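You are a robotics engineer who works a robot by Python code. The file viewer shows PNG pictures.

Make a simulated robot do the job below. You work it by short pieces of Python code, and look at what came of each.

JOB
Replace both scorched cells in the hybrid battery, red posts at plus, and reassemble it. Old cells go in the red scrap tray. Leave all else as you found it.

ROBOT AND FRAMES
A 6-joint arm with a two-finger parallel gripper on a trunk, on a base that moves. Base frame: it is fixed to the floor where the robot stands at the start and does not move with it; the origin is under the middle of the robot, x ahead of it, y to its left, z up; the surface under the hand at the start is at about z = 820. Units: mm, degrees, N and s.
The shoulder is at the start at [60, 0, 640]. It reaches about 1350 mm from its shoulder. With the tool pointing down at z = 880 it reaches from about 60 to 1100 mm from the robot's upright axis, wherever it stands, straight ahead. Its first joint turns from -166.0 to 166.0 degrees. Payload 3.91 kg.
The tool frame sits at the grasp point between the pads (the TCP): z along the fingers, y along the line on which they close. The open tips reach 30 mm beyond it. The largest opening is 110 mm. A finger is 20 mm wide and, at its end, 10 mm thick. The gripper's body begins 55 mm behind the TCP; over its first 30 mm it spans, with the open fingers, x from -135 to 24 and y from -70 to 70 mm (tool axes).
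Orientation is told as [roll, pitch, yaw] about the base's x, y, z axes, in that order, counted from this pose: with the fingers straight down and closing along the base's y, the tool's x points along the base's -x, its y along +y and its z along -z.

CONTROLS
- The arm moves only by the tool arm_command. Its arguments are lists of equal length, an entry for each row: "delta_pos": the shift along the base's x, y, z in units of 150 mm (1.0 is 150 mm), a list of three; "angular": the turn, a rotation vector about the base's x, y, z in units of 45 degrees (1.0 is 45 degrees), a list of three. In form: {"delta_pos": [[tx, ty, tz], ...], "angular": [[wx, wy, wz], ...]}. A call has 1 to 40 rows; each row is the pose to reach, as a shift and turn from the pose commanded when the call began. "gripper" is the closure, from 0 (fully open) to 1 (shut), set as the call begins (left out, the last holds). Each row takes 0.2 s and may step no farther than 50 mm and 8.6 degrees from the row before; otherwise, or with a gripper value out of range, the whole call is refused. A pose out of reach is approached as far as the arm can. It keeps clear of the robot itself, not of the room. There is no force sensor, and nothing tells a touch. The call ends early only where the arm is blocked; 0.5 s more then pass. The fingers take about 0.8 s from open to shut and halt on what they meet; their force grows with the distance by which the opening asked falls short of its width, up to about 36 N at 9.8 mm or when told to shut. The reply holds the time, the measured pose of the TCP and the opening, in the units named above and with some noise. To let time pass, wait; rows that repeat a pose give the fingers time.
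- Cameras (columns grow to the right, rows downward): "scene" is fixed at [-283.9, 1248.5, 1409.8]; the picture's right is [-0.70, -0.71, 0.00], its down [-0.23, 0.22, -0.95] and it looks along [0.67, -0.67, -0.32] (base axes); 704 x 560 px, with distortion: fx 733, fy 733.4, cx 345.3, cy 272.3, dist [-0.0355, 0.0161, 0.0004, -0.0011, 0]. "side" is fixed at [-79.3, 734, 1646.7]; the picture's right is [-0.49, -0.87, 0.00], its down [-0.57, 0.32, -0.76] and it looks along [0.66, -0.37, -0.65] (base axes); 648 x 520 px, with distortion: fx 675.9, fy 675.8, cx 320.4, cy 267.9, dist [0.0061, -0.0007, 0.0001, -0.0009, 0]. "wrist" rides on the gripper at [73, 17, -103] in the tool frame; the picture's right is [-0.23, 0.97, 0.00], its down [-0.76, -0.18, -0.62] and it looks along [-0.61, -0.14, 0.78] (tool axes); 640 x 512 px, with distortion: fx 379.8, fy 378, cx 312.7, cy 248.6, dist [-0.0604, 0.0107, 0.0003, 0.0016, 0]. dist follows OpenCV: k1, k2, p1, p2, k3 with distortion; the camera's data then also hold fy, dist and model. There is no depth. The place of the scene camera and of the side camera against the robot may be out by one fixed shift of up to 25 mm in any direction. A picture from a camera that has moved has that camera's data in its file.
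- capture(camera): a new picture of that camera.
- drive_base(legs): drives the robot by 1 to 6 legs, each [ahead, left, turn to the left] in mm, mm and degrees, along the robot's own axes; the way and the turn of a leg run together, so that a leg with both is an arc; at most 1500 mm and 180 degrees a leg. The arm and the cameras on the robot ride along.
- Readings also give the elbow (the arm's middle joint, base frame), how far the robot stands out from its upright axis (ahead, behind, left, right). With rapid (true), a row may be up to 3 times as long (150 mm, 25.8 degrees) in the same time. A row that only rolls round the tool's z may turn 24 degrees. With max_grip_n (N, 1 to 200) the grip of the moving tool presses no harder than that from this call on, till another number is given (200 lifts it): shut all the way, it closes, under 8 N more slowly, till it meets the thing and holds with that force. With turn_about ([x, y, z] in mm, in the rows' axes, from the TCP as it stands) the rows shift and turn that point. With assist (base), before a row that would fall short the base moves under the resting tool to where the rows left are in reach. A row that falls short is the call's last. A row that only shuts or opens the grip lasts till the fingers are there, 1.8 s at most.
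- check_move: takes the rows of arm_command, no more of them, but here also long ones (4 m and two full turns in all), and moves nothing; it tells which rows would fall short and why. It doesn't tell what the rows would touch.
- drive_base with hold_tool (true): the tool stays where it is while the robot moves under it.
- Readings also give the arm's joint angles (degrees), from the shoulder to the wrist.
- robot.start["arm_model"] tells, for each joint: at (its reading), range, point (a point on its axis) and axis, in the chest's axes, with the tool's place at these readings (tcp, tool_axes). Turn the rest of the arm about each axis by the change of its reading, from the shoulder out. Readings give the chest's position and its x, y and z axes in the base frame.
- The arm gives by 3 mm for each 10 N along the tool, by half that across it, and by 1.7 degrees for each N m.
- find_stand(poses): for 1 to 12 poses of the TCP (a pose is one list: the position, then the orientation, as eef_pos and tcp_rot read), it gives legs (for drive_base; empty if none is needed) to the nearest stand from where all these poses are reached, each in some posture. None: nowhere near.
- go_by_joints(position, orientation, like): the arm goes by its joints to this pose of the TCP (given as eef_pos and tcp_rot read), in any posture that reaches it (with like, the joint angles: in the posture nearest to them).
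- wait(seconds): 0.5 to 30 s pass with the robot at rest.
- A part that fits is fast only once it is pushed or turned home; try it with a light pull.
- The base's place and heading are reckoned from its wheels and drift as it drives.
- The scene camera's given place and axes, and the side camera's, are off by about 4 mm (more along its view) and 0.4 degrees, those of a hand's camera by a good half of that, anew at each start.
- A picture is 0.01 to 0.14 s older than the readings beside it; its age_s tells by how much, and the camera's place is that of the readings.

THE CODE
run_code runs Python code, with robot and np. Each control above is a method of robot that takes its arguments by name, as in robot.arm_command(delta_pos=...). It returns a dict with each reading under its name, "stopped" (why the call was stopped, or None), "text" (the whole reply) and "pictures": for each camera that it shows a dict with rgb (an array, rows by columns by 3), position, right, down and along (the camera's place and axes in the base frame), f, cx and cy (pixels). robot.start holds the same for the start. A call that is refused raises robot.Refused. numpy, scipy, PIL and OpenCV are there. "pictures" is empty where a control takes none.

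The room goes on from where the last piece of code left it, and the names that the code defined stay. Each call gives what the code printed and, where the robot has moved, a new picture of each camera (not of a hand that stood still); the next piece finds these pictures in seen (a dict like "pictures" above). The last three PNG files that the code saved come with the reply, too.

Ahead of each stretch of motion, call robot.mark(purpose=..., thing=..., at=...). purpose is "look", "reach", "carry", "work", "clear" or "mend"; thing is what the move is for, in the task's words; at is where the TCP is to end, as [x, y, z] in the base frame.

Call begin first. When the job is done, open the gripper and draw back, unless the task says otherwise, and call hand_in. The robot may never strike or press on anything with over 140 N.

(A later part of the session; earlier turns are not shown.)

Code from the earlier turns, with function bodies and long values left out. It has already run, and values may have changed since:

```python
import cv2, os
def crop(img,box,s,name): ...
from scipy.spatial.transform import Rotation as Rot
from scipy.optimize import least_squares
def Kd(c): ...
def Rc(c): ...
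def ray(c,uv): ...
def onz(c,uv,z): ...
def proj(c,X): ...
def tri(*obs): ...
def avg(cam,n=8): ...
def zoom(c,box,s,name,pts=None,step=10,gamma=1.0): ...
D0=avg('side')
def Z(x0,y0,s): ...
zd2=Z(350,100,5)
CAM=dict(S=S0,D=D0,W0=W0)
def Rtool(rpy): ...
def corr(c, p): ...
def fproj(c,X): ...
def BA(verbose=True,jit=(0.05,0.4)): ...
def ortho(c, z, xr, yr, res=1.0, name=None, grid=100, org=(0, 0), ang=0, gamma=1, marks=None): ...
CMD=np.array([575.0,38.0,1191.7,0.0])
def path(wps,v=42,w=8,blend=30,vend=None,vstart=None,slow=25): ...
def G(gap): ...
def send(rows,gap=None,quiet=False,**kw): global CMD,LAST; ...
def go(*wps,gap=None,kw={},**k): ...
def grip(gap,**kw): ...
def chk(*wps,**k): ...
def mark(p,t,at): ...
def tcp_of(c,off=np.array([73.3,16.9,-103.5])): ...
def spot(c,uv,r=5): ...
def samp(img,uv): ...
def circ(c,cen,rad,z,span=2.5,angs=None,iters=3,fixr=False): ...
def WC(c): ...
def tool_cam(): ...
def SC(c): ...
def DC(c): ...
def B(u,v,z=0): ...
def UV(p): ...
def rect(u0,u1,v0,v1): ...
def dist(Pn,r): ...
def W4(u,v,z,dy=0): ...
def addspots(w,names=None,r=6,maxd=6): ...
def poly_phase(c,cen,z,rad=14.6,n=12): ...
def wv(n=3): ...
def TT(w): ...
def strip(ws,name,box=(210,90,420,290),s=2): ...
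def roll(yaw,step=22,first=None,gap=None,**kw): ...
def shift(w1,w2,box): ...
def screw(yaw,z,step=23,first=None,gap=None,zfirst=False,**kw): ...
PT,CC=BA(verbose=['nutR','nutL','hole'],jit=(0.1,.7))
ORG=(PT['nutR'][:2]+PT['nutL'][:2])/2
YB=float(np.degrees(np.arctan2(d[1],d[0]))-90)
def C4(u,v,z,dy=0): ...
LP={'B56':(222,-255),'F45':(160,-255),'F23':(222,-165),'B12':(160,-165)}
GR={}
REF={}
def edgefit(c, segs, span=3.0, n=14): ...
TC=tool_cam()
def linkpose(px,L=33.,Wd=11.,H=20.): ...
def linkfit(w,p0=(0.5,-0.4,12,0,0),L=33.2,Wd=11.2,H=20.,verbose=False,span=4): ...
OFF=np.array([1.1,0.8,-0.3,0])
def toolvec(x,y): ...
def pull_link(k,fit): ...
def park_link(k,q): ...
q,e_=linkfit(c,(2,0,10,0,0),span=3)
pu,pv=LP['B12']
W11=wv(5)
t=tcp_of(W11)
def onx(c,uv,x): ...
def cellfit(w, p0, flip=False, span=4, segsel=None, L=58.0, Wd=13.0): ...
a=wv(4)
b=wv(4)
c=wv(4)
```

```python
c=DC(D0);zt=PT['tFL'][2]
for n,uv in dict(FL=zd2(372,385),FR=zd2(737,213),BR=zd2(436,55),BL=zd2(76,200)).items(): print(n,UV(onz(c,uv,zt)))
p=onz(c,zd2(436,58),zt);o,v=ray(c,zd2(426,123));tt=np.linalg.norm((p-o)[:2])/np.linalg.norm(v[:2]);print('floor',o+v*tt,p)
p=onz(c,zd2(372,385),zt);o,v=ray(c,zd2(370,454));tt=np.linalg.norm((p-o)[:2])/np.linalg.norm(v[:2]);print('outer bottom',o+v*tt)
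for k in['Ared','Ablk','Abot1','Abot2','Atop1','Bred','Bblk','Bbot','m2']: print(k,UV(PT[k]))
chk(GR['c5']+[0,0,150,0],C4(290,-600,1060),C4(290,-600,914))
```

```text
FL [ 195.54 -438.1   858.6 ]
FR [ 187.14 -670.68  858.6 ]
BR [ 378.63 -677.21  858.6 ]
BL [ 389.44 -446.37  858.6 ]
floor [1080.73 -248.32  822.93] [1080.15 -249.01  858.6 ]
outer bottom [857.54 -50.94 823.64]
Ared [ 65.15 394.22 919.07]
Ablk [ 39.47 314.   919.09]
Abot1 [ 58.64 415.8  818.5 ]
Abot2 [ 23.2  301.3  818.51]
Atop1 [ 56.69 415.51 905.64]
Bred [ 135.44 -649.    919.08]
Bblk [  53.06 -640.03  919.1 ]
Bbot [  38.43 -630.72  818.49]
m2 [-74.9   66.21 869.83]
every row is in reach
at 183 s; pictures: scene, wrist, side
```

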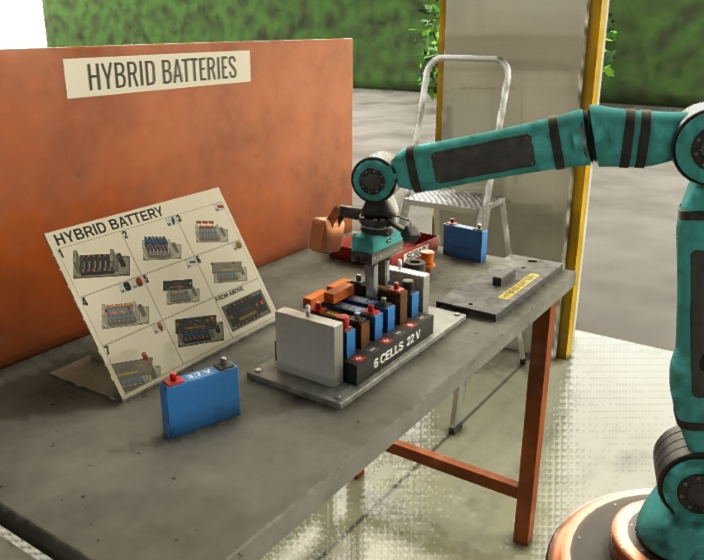

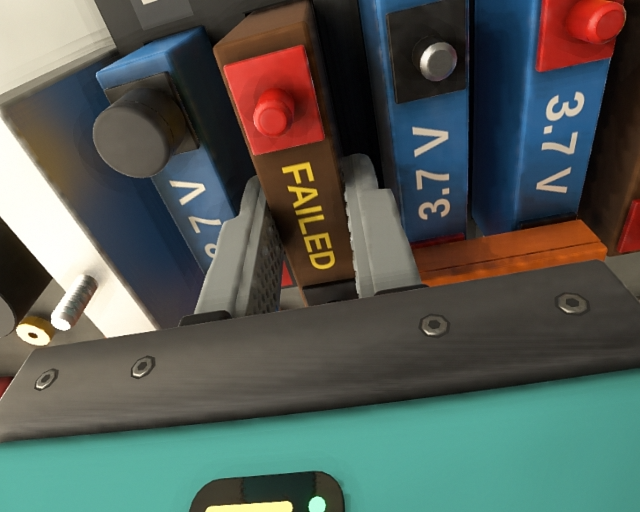

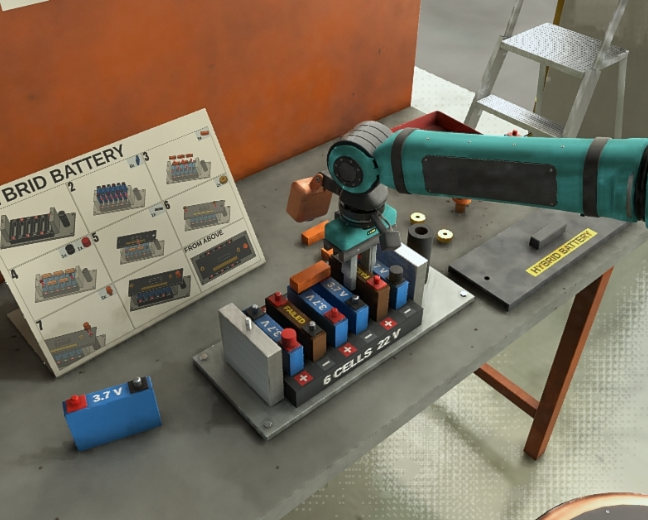

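```python
TR5=C4(287,-598,914.5,-2)
mark('carry','scorched cell 5',TR5)
up=GR['c5'].copy();up[2]=1078
go(up,C4(287,-598,1045,-2),TR5,blend=[36,60],vstart=9,vend=6,slow=14)
h=wv(4);print(shift(b,h,(235,20,320,140)),tcp_of(h))
```

```text
t=188.2 n=26 cmd=[ 979.27 -188.77  914.2     8.44] err=[-1.17 -1.23  5.9 ] rot=[-0.2, 0.1] ey=0.3 gap=25.7 j6=-20.3 stop=None
(array([ 1.58, -3.7 ]), 0.93) (array([ 977.67, -191.32,  919.9 ]), array([-0.16,  0.04,  8.55]))
at 188 s; pictures: scene, wrist, side
```

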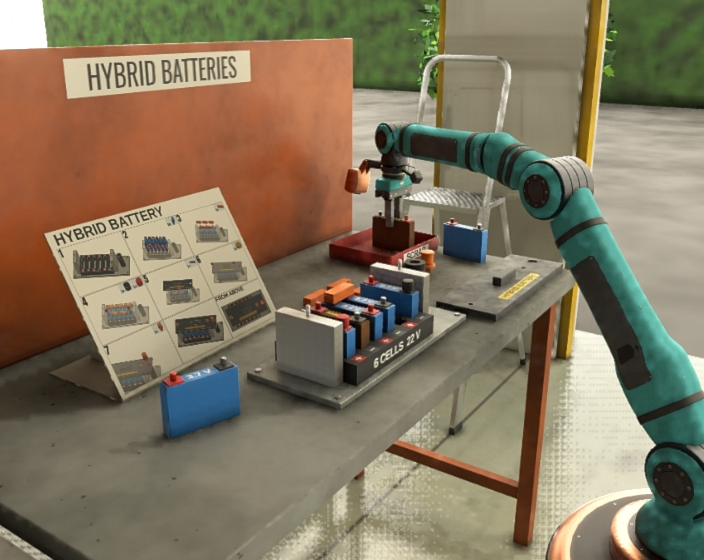

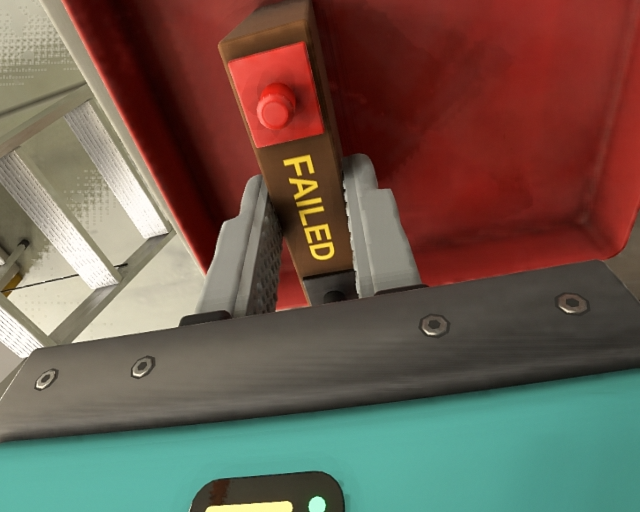

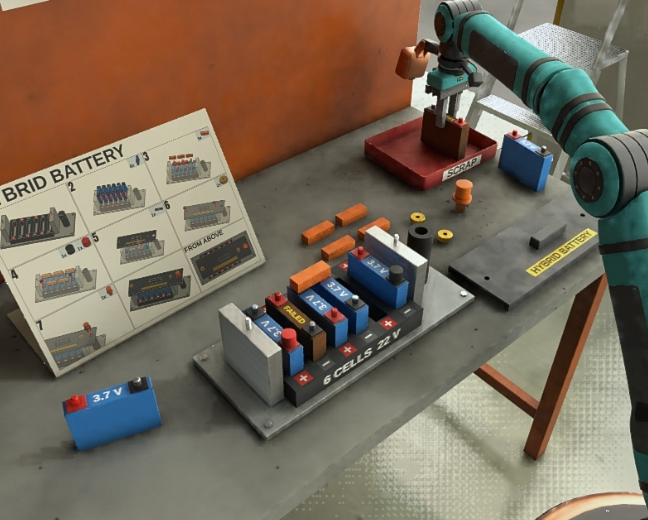

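```python
print(cellfit(h,(0.3,-.4,8,0,0),segsel=[0,1,2,3,4],span=5))
mark('clear','scorched cell 5',C4(287,-598,1000))
send([TR5+[0,0,4,0]],46)
h2=wv(3);print(cellfit(h2,(0.3,-.4,7,0,0),segsel=[0,1,2,3,4],span=6))
mark('reach','scorched cell 2',C4(0,66,923))
go(C4(287,-598,1035,-2),C4(0,66,1040),C4(0,66,985),blend=[60,40])
W12=wv(5);CAM['W12']=W12;t=tcp_of(W12);print(t,UV(t[0]))
print(cellfit(W12,(0,0,66,0,0)))
ortho(WC(W12),918.5,(-70,70),(-30,160),.17,'a.png',grid=10,org=ORG,ang=YB,gamma=.7)
```

```text
(array([ 0.15, -0.58,  9.29, -0.03,  0.11]), 0.03)
t=189.7 n=1 cmd=[ 979.27 -188.77  918.2     8.44] err=[-1.87 -1.43  0.1 ] rot=[0.0, 0.0] ey=0.3 gap=45.8 j6=-20.3 stop=None
(array([ 0.15, -1.45,  7.54, -0.06, -0.03]), 0.22)
t=195.6 n=22 cmd=[576.73 412.25 984.7   10.44] err=[-2.43  0.05 -0.8 ] rot=[-0.1, 0.0] ey=0.2 gap=45.8 j6=28.2 stop=None
(array([575.41, 413.21, 985.49]), array([ 0.06,  0.07, 10.64])) [  0.1   67.77 985.49]
(array([ 0.05, -1.84, 67.32, -0.8 ,  0.2 ]), 0.22)
at 196 s; pictures: scene, wrist, side, a.png
```

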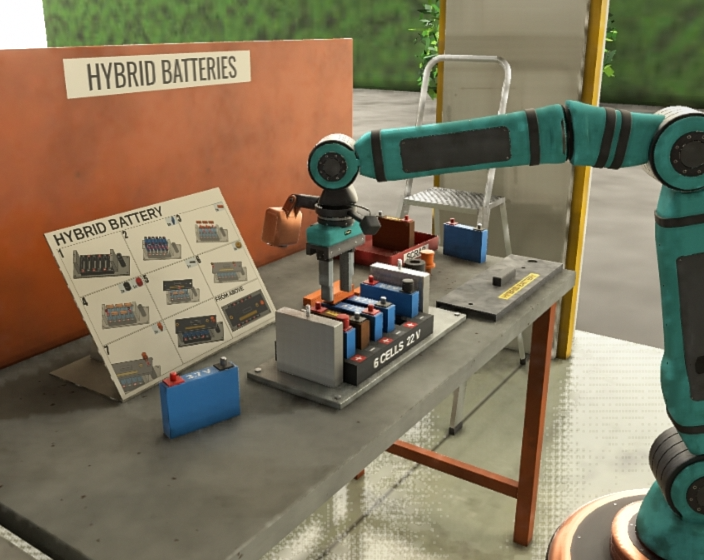

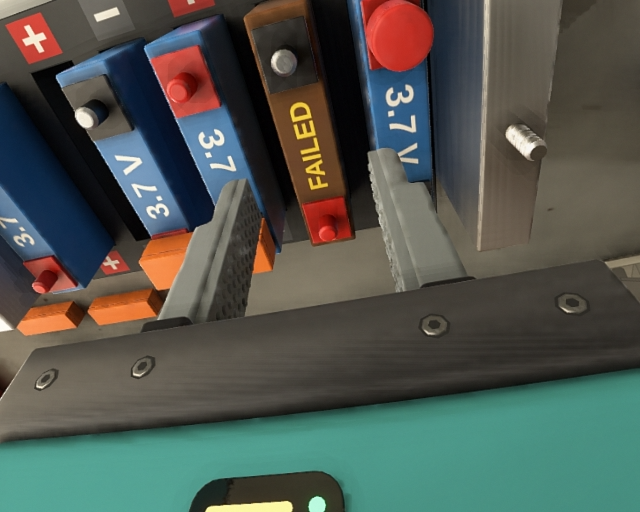

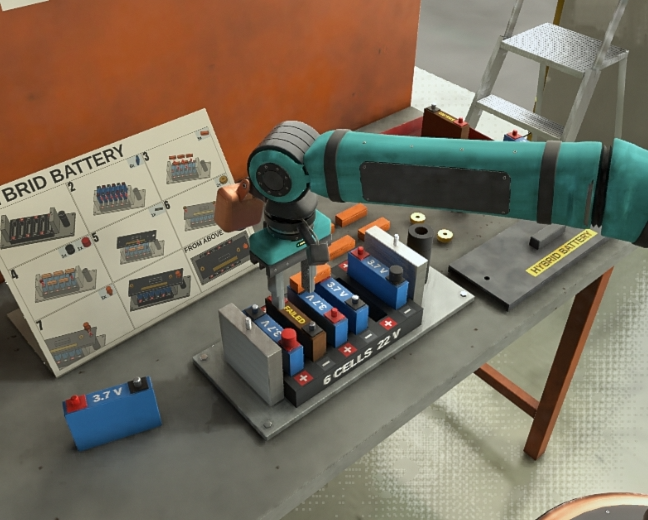

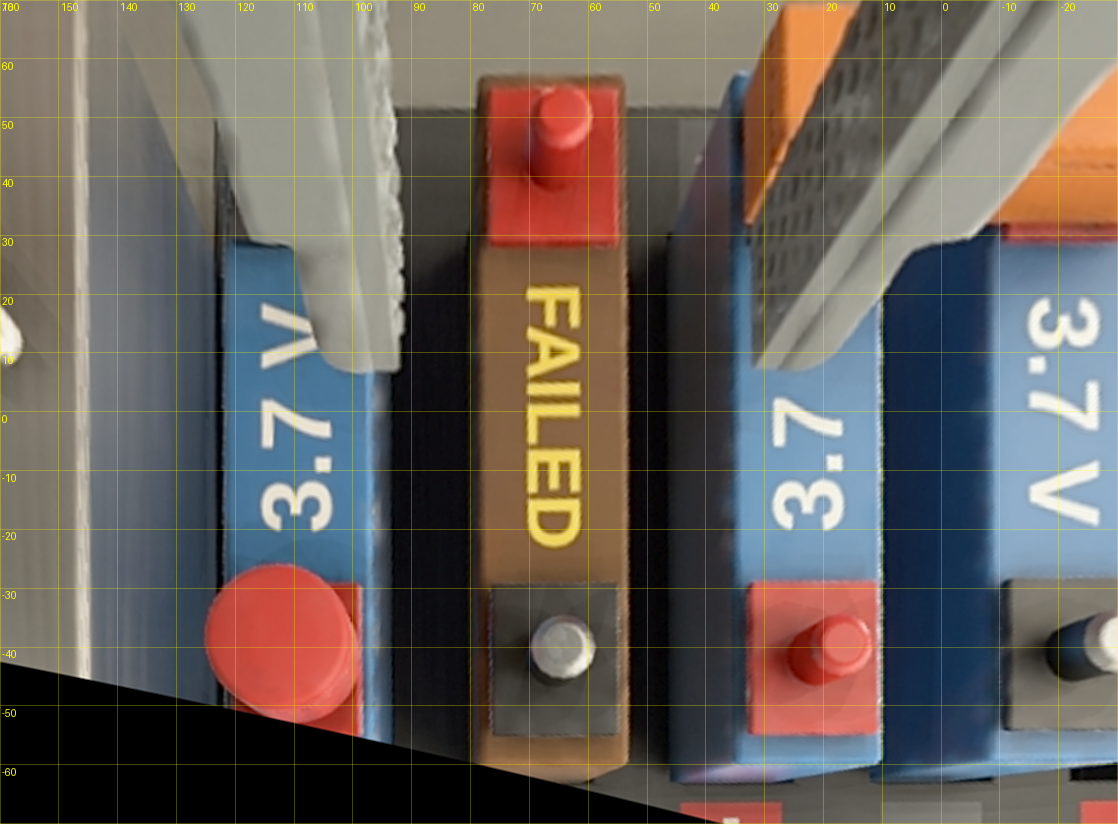

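```python
GR['c2']=np.r_[CMD[:2]+(B(0.1,-0.9)-B(0,0))[:2],922.7,YB]
go(GR['c2']+[0,0,30,0],GR['c2'],gap=32.8,blend=10,v=12,vend=9,slow=10)
a=wv(4);grip(0);b=wv(4);REF['c2']=b
print(cellfit(a,(0,0,3.5,0,0),segsel=[0,1,2,3,4]),cellfit(b,(0,0,3.5,0,0),segsel=[0,1,2,3,4]))
mark('work','scorched cell 2',GR['c2']+[0,0,45,0])
go(GR['c2']+[0,0,45,0],v=3.2)
c=wv(4);print(cellfit(c,(0.3,-.4,4,0,0),segsel=[0,1,2,3,4]))
strip([a,b,c],'a.png',box=(190,0,430,320),s=2)
```

```text
t=197.2 n=6 cmd=[577.   411.38 922.7   10.44] err=[-1.8  -1.38 -1.3 ] rot=[-0.2, 0.1] ey=0.2 gap=32.5 j6=28.0 stop=None
t=197.8 n=1 cmd=[577.   411.38 922.7   10.44] err=[-1.5  -0.48 -0.3 ] rot=[0.2, -0.1] ey=0.3 gap=25.6 j6=27.9 stop=None
(array([ 1.66,  1.  , -0.28,  0.04, -0.47]), 0.39) (array([ 0.19, -0.42,  6.55,  0.06, -0.28]), 0.22)
t=201.4 n=15 cmd=[577.   411.38 967.7   10.44] err=[-2.4  -1.78 -0.2 ] rot=[0.0, -0.2] ey=0.1 gap=25.6 j6=28.0 stop=None
(array([ 0.76, -0.99,  5.16,  0.14, -0.87]), 0.44)
at 201 s; pictures: scene, wrist, side, a.png
```

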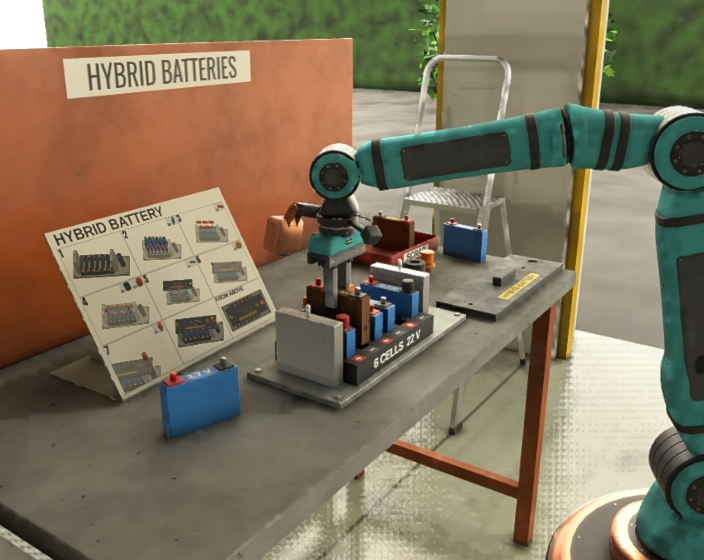

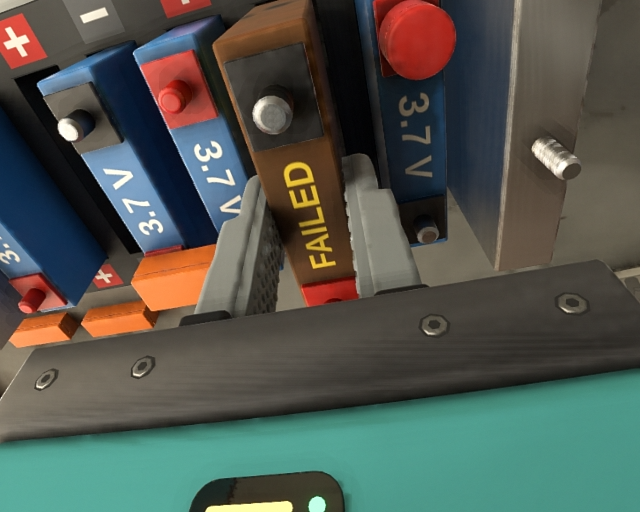

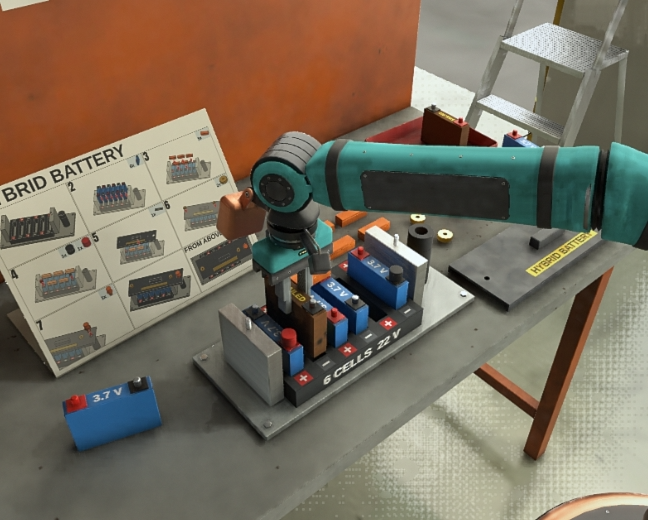

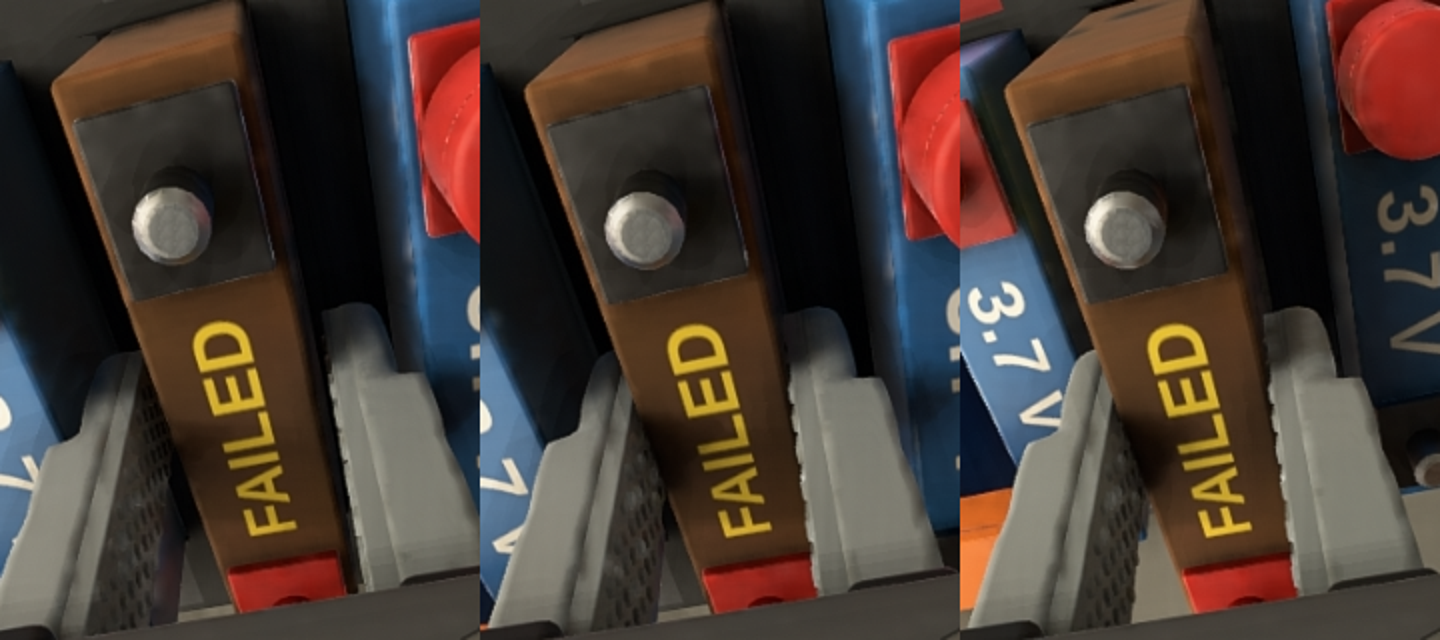

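```python
TR2=C4(290,-510,914.5,-2)
mark('carry','scorched cell 2',TR2)
up=GR['c2'].copy();up[2]=1078
go(up,C4(290,-510,1045,-2),TR2,blend=[36,60],vstart=6,vend=6,slow=8)
h=wv(4);print(shift(b,h,(235,20,320,140)),tcp_of(h))
mark('clear','scorched cell 2',C4(290,-510,1000))
grip(42)
mark('reach','new cell',C4(94.2,-644.5,913,-6.2))
go(C4(290,-510,1000,-2),C4(94.2,-644.5,1000,-6.2),C4(94.2,-644.5,972,-6.2),blend=[35,22])
W13=wv(5);CAM['W13']=W13;t=tcp_of(W13);print(t,UV(t[0]))
fit=cellfit(W13,(0,0,64,0,0),span=7);print(fit)
ortho(TT(W13),fit[0][2],(-70,70),(-40,40),.17,'a.png',grid=10,gamma=.7)
```

```text
t=206.8 n=25 cmd=[ 966.28 -101.68  914.2     8.44] err=[-1.38 -3.52  0.3 ] rot=[0.1, 0.0] ey=0.2 gap=25.6 j6=-15.2 stop=None
(array([0.11, 0.2 ]), 0.973) (array([ 964.13, -104.95,  915.23]), array([ 0.25, -0.  ,  8.56]))
t=208.2 n=1 cmd=[ 966.28 -101.68  914.2     8.44] err=[-0.68 -1.12 -0.9 ] rot=[0.1, 0.1] ey=0.2 gap=41.4 j6=-15.1 stop=None
t=210.8 n=10 cmd=[ 798.09 -269.43  971.7     4.24] err=[-1.79 -1.77 -1.1 ] rot=[0.1, 0.1] ey=0.3 gap=41.4 j6=-24.8 stop=None
(array([ 796.58, -269.86,  970.8 ]), array([ 0.16, -0.11,  4.53])) [  93.87 -644.06  970.8 ]
(array([-1.61, -2.59, 66.12, -0.73,  1.88]), 0.24)
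at 211 s; pictures: scene, wrist, side, a.png
```

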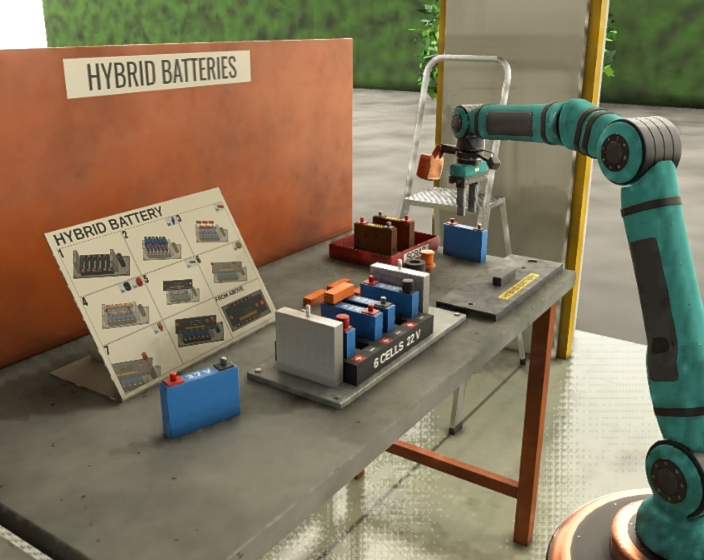

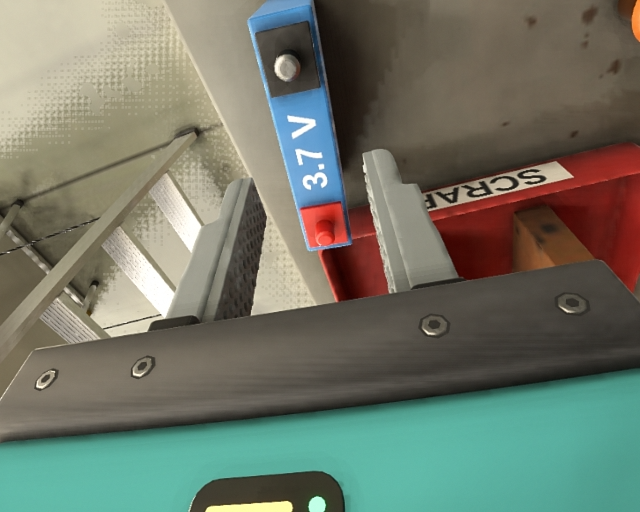

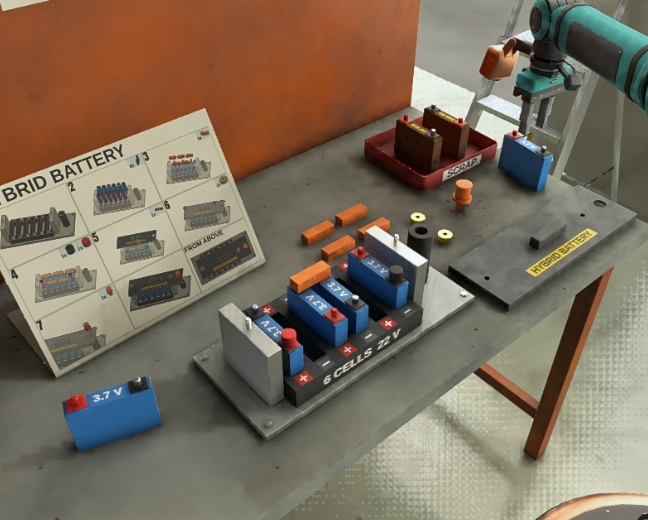

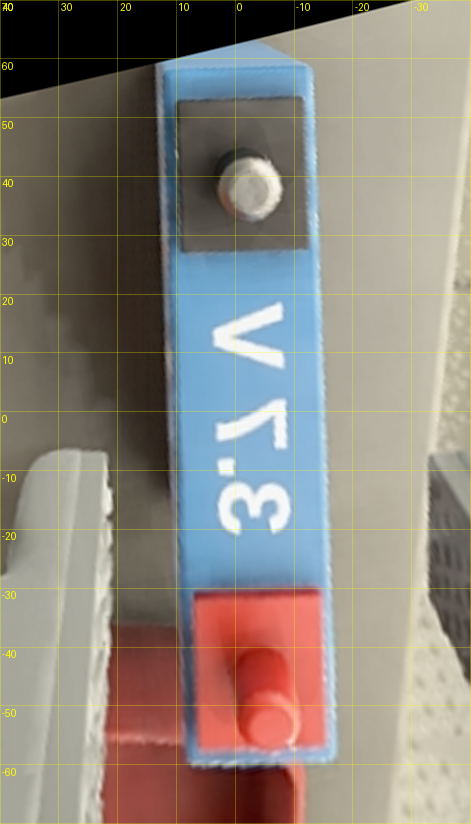

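```python
g=CMD+toolvec(-1.9,-1.9);g[3]-=1.9;g[2]=910.3;GR['B']=g
go(g+[0,0,30,0],g,blend=10,v=25,vend=9,slow=10)
a=wv(4);grip(0);b=wv(4);REF['B']=b
print(shift(REF['c2'],b,(245,90,300,140)))
print(cellfit(a,(0,0,4,0,0),segsel=[0,1,2,3,4,5]),cellfit(b,(0,-.4,4,0,0),segsel=[0,1,2,3,4,5]))
mark('carry','new cell',GR['c2'])
up=g.copy();up[2]=1075
hov=GR['c2'].copy();hov[2]=1040
go(up,hov+[0,0,45,0],hov,blend=[90,30],vstart=10,slow=5)
W14=wv(5);CAM['W14']=W14;t=tcp_of(W14);print(t,UV(t[0]))
print(shift(b,W14,(235,20,320,140)),cellfit(W14,(0,-.4,4,0,0),segsel=[0,1,2,3,4,5]))
strip([REF['c2'],b,W14],'a.png',box=(190,0,430,320),s=2)
```

```text
t=212.0 n=4 cmd=[ 800.12 -271.18  910.3     2.34] err=[-1.82 -0.42  0.3 ] rot=[0.3, 0.0] ey=-0.1 gap=41.4 j6=-22.5 stop=None
t=212.5 n=1 cmd=[ 800.12 -271.18  910.3     2.34] err=[-1.72 -0.82 -0.1 ] rot=[0.1, -0.1] ey=-0.1 gap=25.7 j6=-22.5 stop=None
(array([0.69, 3.54]), 0.969)
(array([-0.02, -0.95,  5.18, -1.19, -0.54]), 0.23) (array([ 0.02, -0.76,  4.8 , -1.16, -0.42]), 0.24)
t=218.5 n=24 cmd=[ 577.    411.38 1040.     10.44] err=[ 0.1  -0.68 -2.1 ] rot=[-0.2, 0.0] ey=0.2 gap=25.5 j6=27.9 stop=None
(array([ 578.2 ,  409.86, 1038.62]), array([ 0.04, -0.03, 10.68])) [   2.23   63.97 1038.62]
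(array([ 0.09, -0.3 ]), 0.969) (array([ 0.04, -0.76,  4.55, -0.47, -0.05]), 0.23)
at 219 s; pictures: scene, wrist, side, a.png
```

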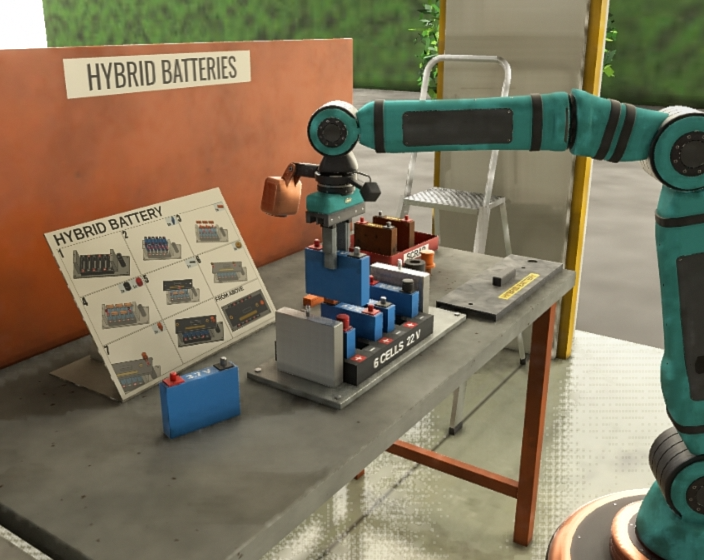

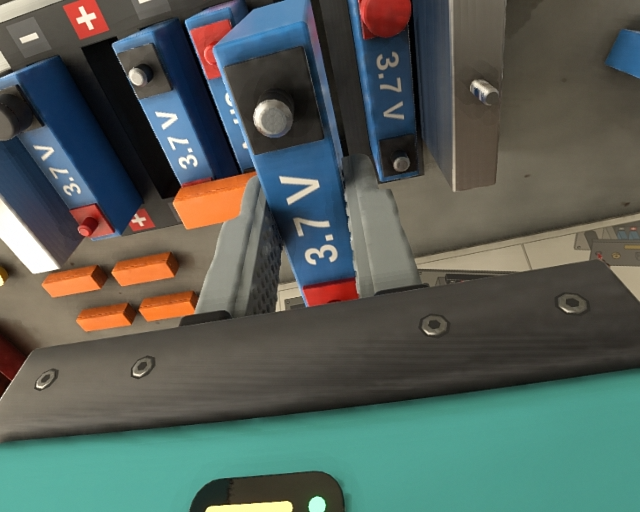

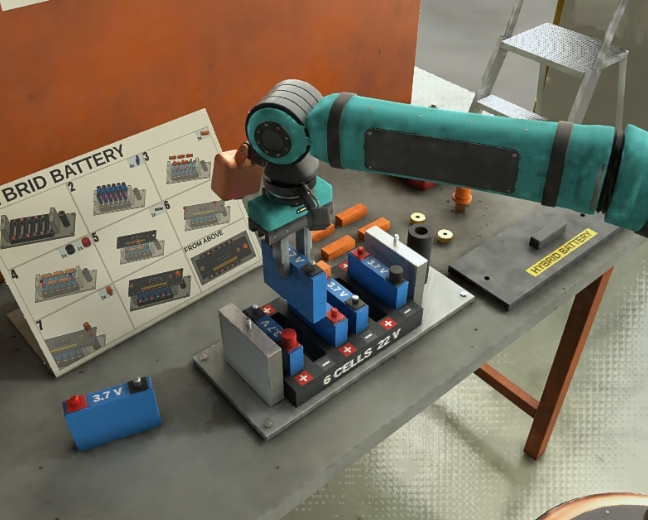

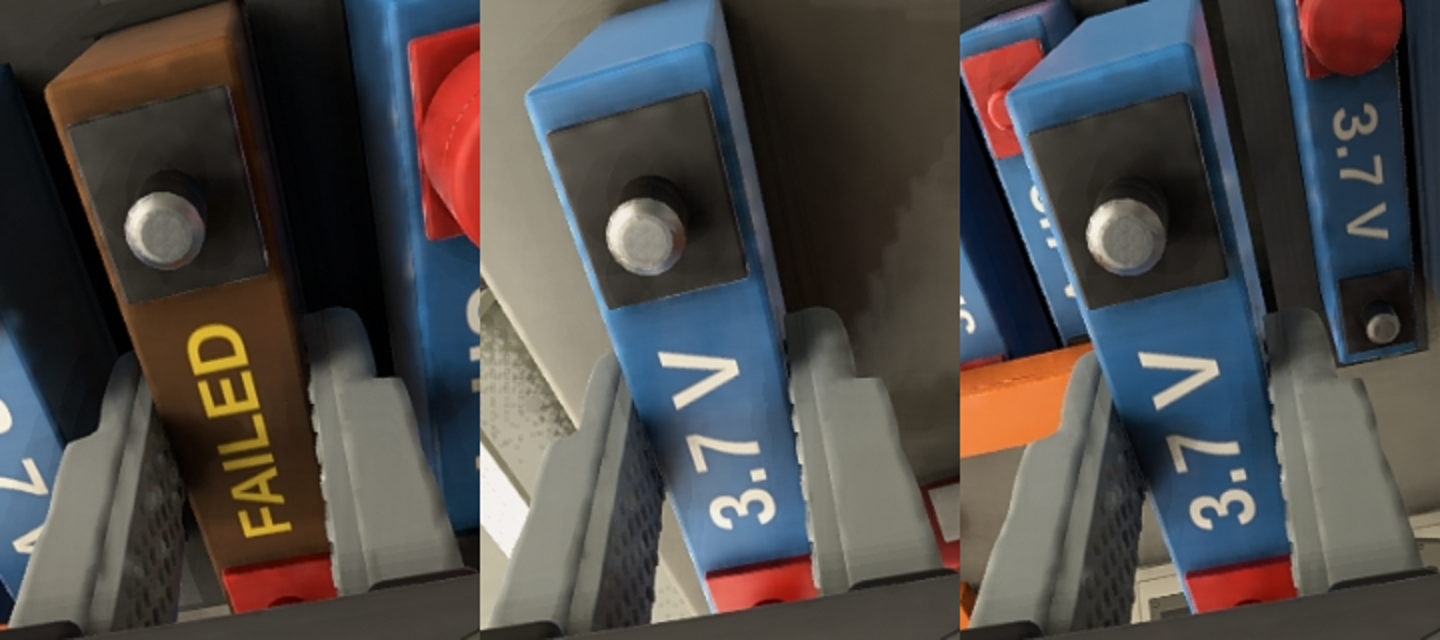

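```python
Wold2=c
VC={1:110,2:66,3:22,4:-22,5:-66,6:-110}
def plate_segs(i,side):
    s=1 if side=='B' else -1;v=VC[i];z=918.5
    return [[[s*29,v-9,z],[s*29,v+9,z]],[[s*55,v-9,z],[s*55,v+9,z]],[[s*31,v-11,z],[s*53,v-11,z]],[[s*31,v+11,z],[s*53,v+11,z]]]
def Bw(M):
    M=np.atleast_2d(M);c_,s_=np.cos(np.radians(YB)),np.sin(np.radians(YB))
    return np.c_[ORG[0]+c_*M[:,0]-s_*M[:,1],ORG[1]+s_*M[:,0]+c_*M[:,1],M[:,2]]
def cam_at(w,pos,rpy):
    R=Rtool(rpy);c_=dict(w);c_['position']=np.array(pos)+R@TC['position']
    c_['right'],c_['down'],c_['along']=[R@np.array(TC[k]) for k in('right','down','along')];return c_
def locate(w,segs,mask=None,name=None,span=5,p0=None,rs=0.15):
    t,rpy=tcp_of(w);rpy=rpy.copy();pos0=w['cmd'][:3]-OFF[:3];p=np.zeros(6) if p0 is None else np.array(p0,float);segs=np.array(segs,float)
    def cam(p): return cam_at(w,pos0+p[:3],rpy+p[3:])
    for it in range(4):
        c_=cam(p);E=edgefit(c_,[Bw(s) for s in segs],span=[span,3,2,2][it],n=10);OK=[]
        for e in E:
            ok=(e[:,0]>4)&(e[:,0]<635)&(e[:,1]>4)&(e[:,1]<350)&(e[:,1]<345-(e[:,0]-35)*0.16)
            if mask is not None: ok&=np.array([cv2.pointPolygonTest(np.array(mask,np.float32),(float(a),float(b_)),False)<0 for a,b_ in e])
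            OK.append(ok)
        def f(q):
            c2=cam(q);r=[]
            for s,e,ok in zip(segs,E,OK):
                uv=fproj(c2,np.linspace(*Bw(s),len(e)));d=uv[-1]-uv[0];d/=np.linalg.norm(d);r.append(((e-uv)@[-d[1],d[0]])[ok])
            return np.r_[np.concatenate(r),q[3:]/rs*.6]
        s=least_squares(f,p,loss='cauchy',f_scale=.6);p=s.x
    if name: zoom(w,(0,0,640,340),2,name,np.vstack([fproj(cam(p),np.linspace(*Bw(s_),10))[ok] for s_,ok in zip(segs,OK)]))
    return UV(pos0+p[:3]),np.round(rpy+p[3:]-[0,0,YB],2),round(float(np.median(np.abs(s.fun))),2),len(s.fun),cam(p)
MCELL=[(208,38),(270,-5),(325,-5),(350,150),(378,148),(405,185),(432,290),(432,330),(175,340),(205,215),(240,172)]
S2=plate_segs(3,'F')+plate_segs(4,'F')+plate_segs(1,'B')+plate_segs(6,'B')+plate_segs(5,'B')[:0]
for n,w in(('inslot',REF['c2']),('old45',Wold2),('W12',W12),('now',W14)):
    r_=locate(w,S2,MCELL,'a.png' if n=='now' else ('b.png' if n=='inslot' else None));print(n,UV(w['cmd'][:3]),r_[:4])
ortho(r_[4],870,(-90,90),(-130,10),.2,'c.png',grid=10,org=ORG,ang=YB,gamma=.5)
```

```text
inslot [  1.33  65.69 922.7 ] (array([  1.09,  65.63, 923.26]), array([-0.03, -1.21, -0.7 ]), 0.27, 79)
old45 [  1.33  65.69 967.7 ] (array([  2.26,  65.89, 967.24]), array([-0.36,  1.25, -0.56]), 0.27, 147)
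W12 [  1.23  66.59 984.7 ] (array([  1.81,  68.43, 984.85]), array([-0.16,  1.22, -0.61]), 0.25, 143)
now [   1.33   65.69 1040.  ] (array([   2.25,   65.09, 1039.89]), array([-0.01,  0.01, -0.29]), 0.49, 135)
at 219 s; pictures: b.png, a.png, c.png
```

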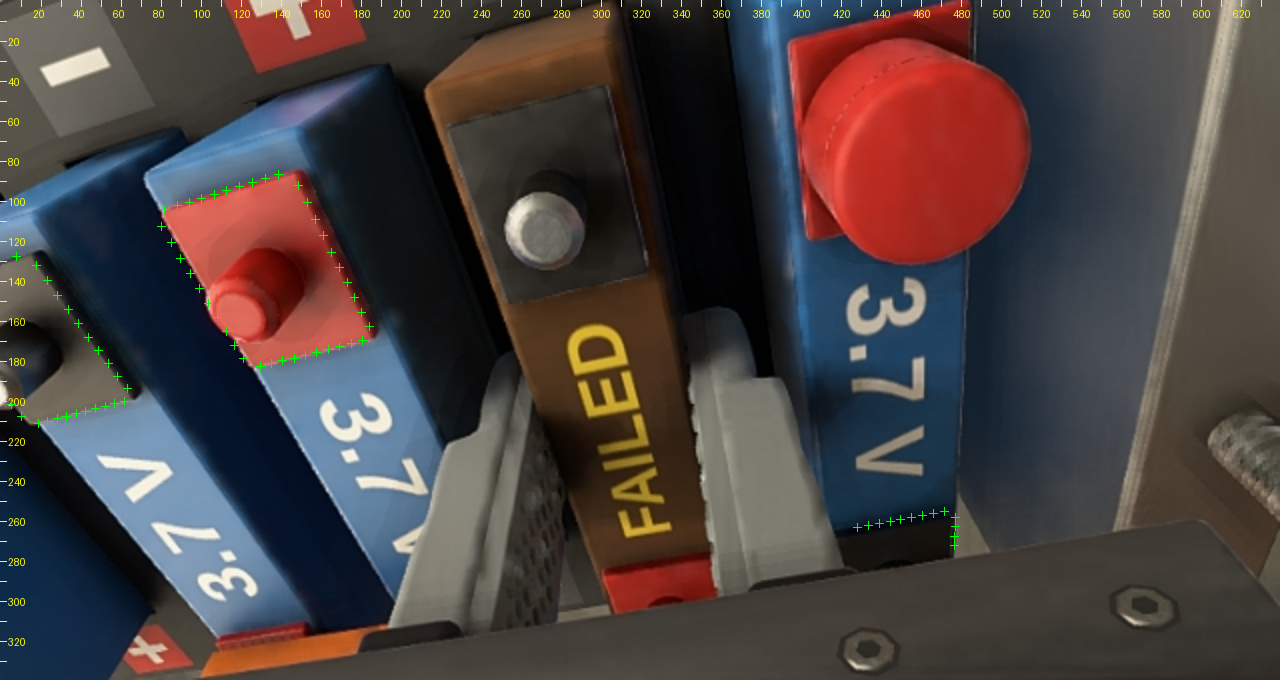

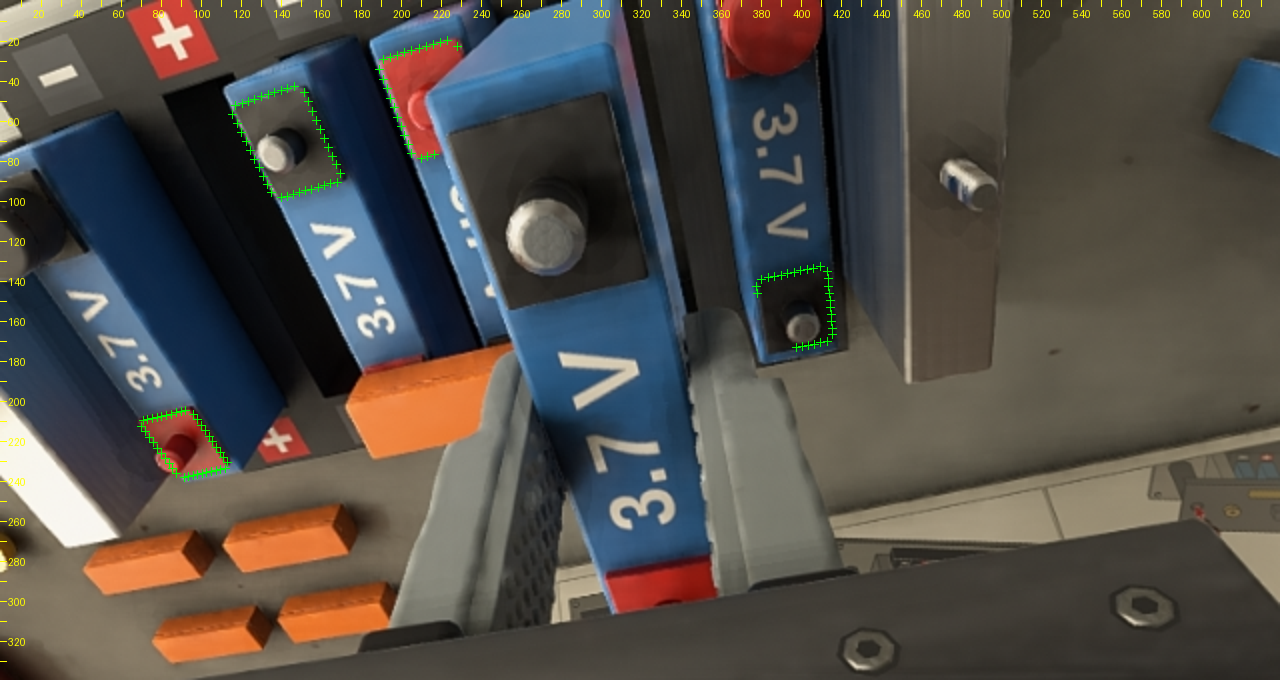

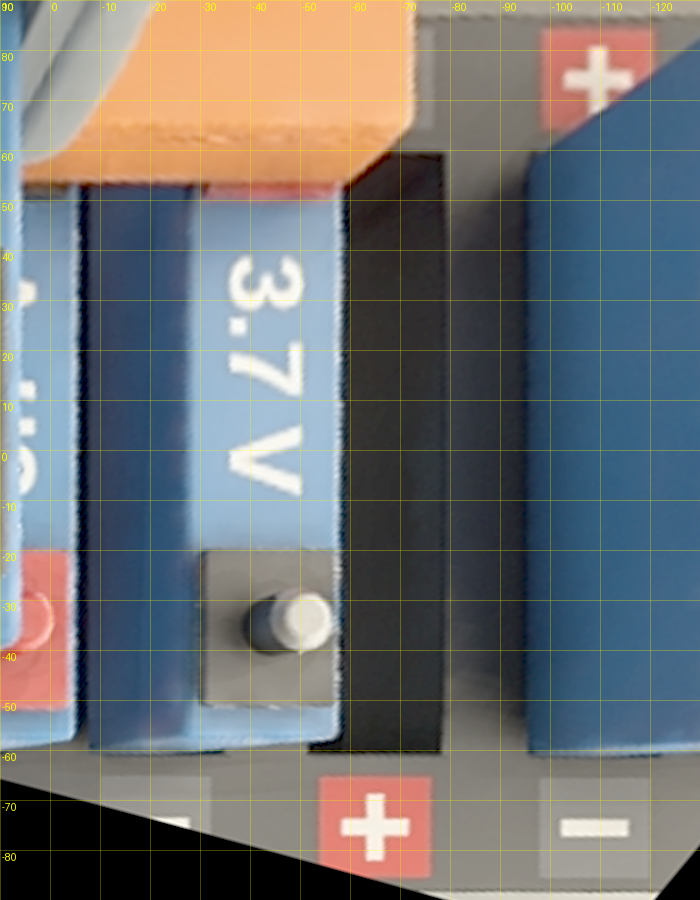

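```python
def inhand_pt(r_,p):
    R=Rtool(r_[1]+[0,0,YB]);return UV(Bw(r_[0])[0]+R@np.array(p))
for n,w in(('inslot',REF['c2']),('old45',Wold2),('W12',W12),('now',W14)):
    r_=locate(w,S2,MCELL,rs=0.01);print(n,UV(w['cmd'][:3]),r_[:4])
S5=plate_segs(3,'F')+plate_segs(4,'F')+plate_segs(6,'B')
r_=locate(REF['c5'],S5,MCELL,rs=0.01);print('c5 inslot',UV(REF['c5']['cmd'][:3]),r_[:4])
ins=GR['c2'].copy();ins[:2]+=(B(-0.9,0.2)-B(0,0))[:2];ins[2]=969
go(ins,v=20,vend=6,slow=8)
W15=wv(5)
r_=locate(W15,S2,MCELL,'a.png',rs=0.01);print('now',UV(W15['cmd'][:3]),r_[:4])
for bx in[(60,20,200,240),(440,130,600,250),(365,80,445,240),(0,0,130,70)]: print(bx,shift(Wold2,W15,bx))
print('cell',shift(Wold2,W15,(245,90,300,140)))
```

```text
inslot [  1.33  65.69 922.7 ] (array([  0.15,  66.64, 923.18]), array([ 0.3 , -0.18,  0.29]), 0.44, 76)
old45 [  1.33  65.69 967.7 ] (array([  1.05,  64.86, 967.53]), array([ 0.19, -0.25, -0.4 ]), 0.47, 147)
W12 [  1.23  66.59 984.7 ] (array([  0.76,  67.38, 984.09]), array([ 0.06,  0.07, -0.6 ]), 0.48, 144)
now [   1.33   65.69 1040.  ] (array([   2.14,   64.98, 1039.95]), array([ 0.04, -0.03, -0.27]), 0.47, 135)
c5 inslot [  1.93 -66.11 922.7 ] (array([ -0.27, -65.97, 923.38]), array([ 0.13, -0.  ,  0.08]), 0.25, 60)
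t=220.1 n=5 cmd=[576.07 411.42 969.    10.44] err=[-1.97 -0.42 -0.6 ] rot=[-0.2, 0.0] ey=0.2 gap=25.5 j6=28.2 stop=None
now [  0.43  65.89 969.  ] (array([ -0.42,  65.61, 967.58]), array([-0.18, -0.1 , -0.3 ]), 0.31, 147)
(60, 20, 200, 240) (array([1.64, 2.77]), 0.99)
(440, 130, 600, 250) (array([-2.6 ,  3.71]), 0.981)
(365, 80, 445, 240) (array([-0.4 ,  2.53]), 0.98)
(0, 0, 130, 70) (array([3.17, 3.57]), 0.995)
cell (array([0.83, 3.31]), 0.991)
at 220 s; pictures: scene, wrist, side, a.png
```

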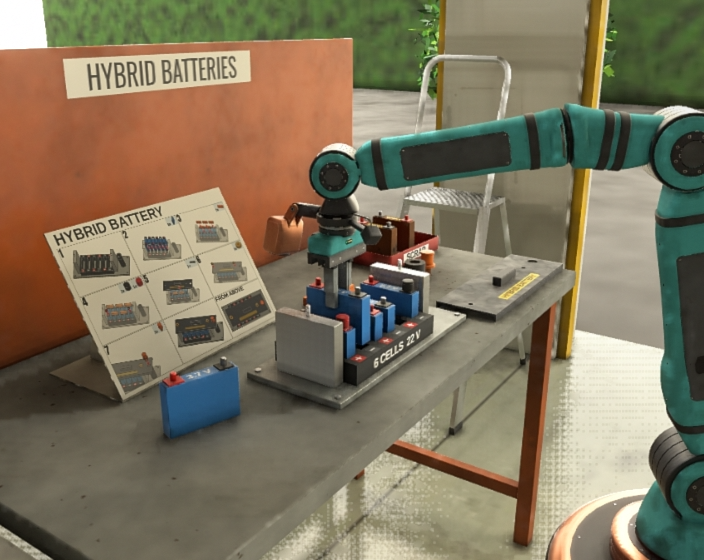

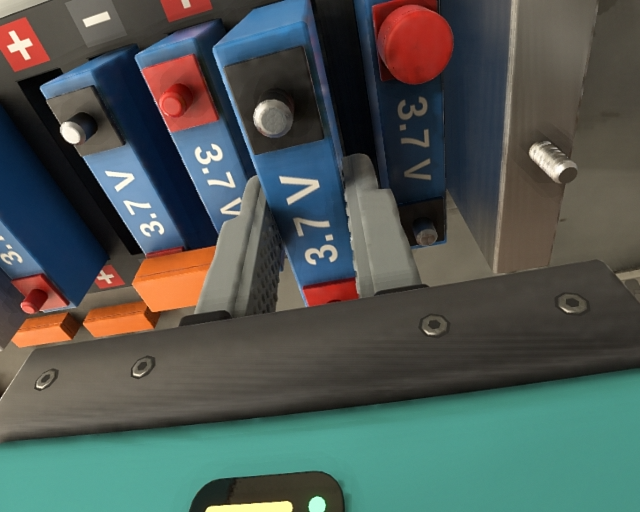

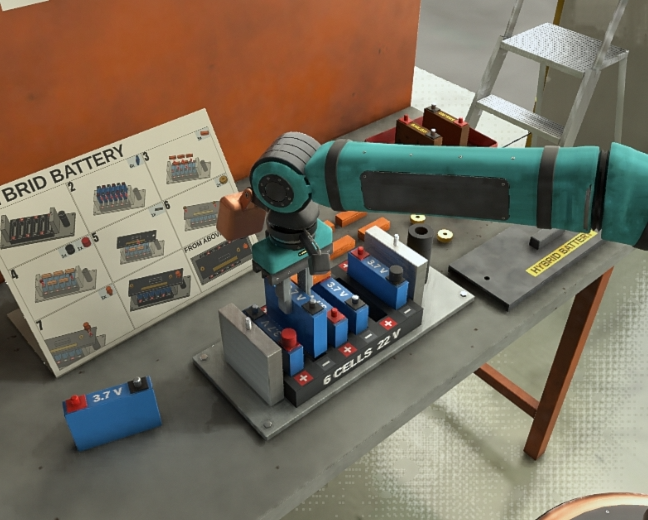

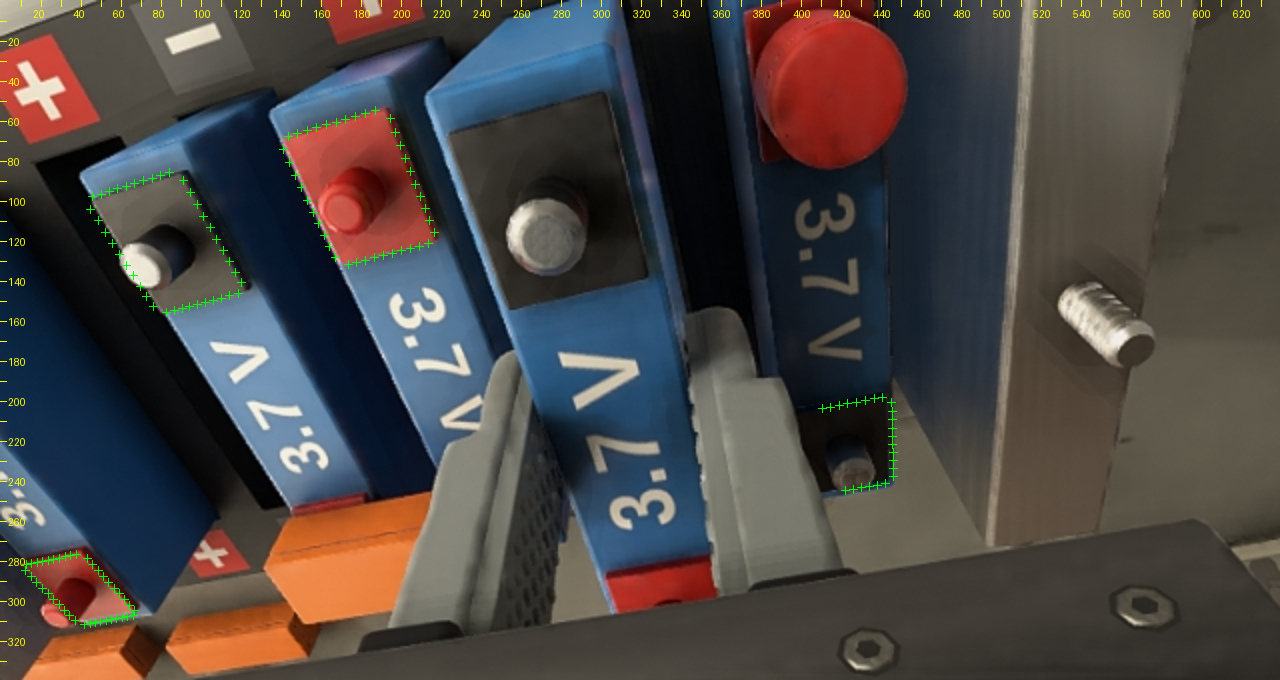

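```python
ins[:2]+=(B(-0.2,0.8)-B(0,0))[:2]
mark('work','new cell',[ins[0],ins[1],921])
ins[2]=966;p1=ins.copy();ins[2]=952
go(p1,ins,v=2.5,blend=1)
W16=wv(4);r_=locate(W16,S2,MCELL,rs=0.01);print(r_[:4],shift(W15,W16,(245,90,300,140)))
```

```text
t=221.9 n=7 cmd=[575.73 412.17 952.    10.44] err=[-1.83 -0.67  0.5 ] rot=[-0.1, 0.0] ey=0.2 gap=25.5 j6=28.2 stop=None
(array([  0.09,  66.28, 951.76]), array([ 0.02, -0.04, -0.33]), 0.49, 139) (array([ 0.08, -0.06]), 0.998)
at 222 s; pictures: scene, wrist, side
```

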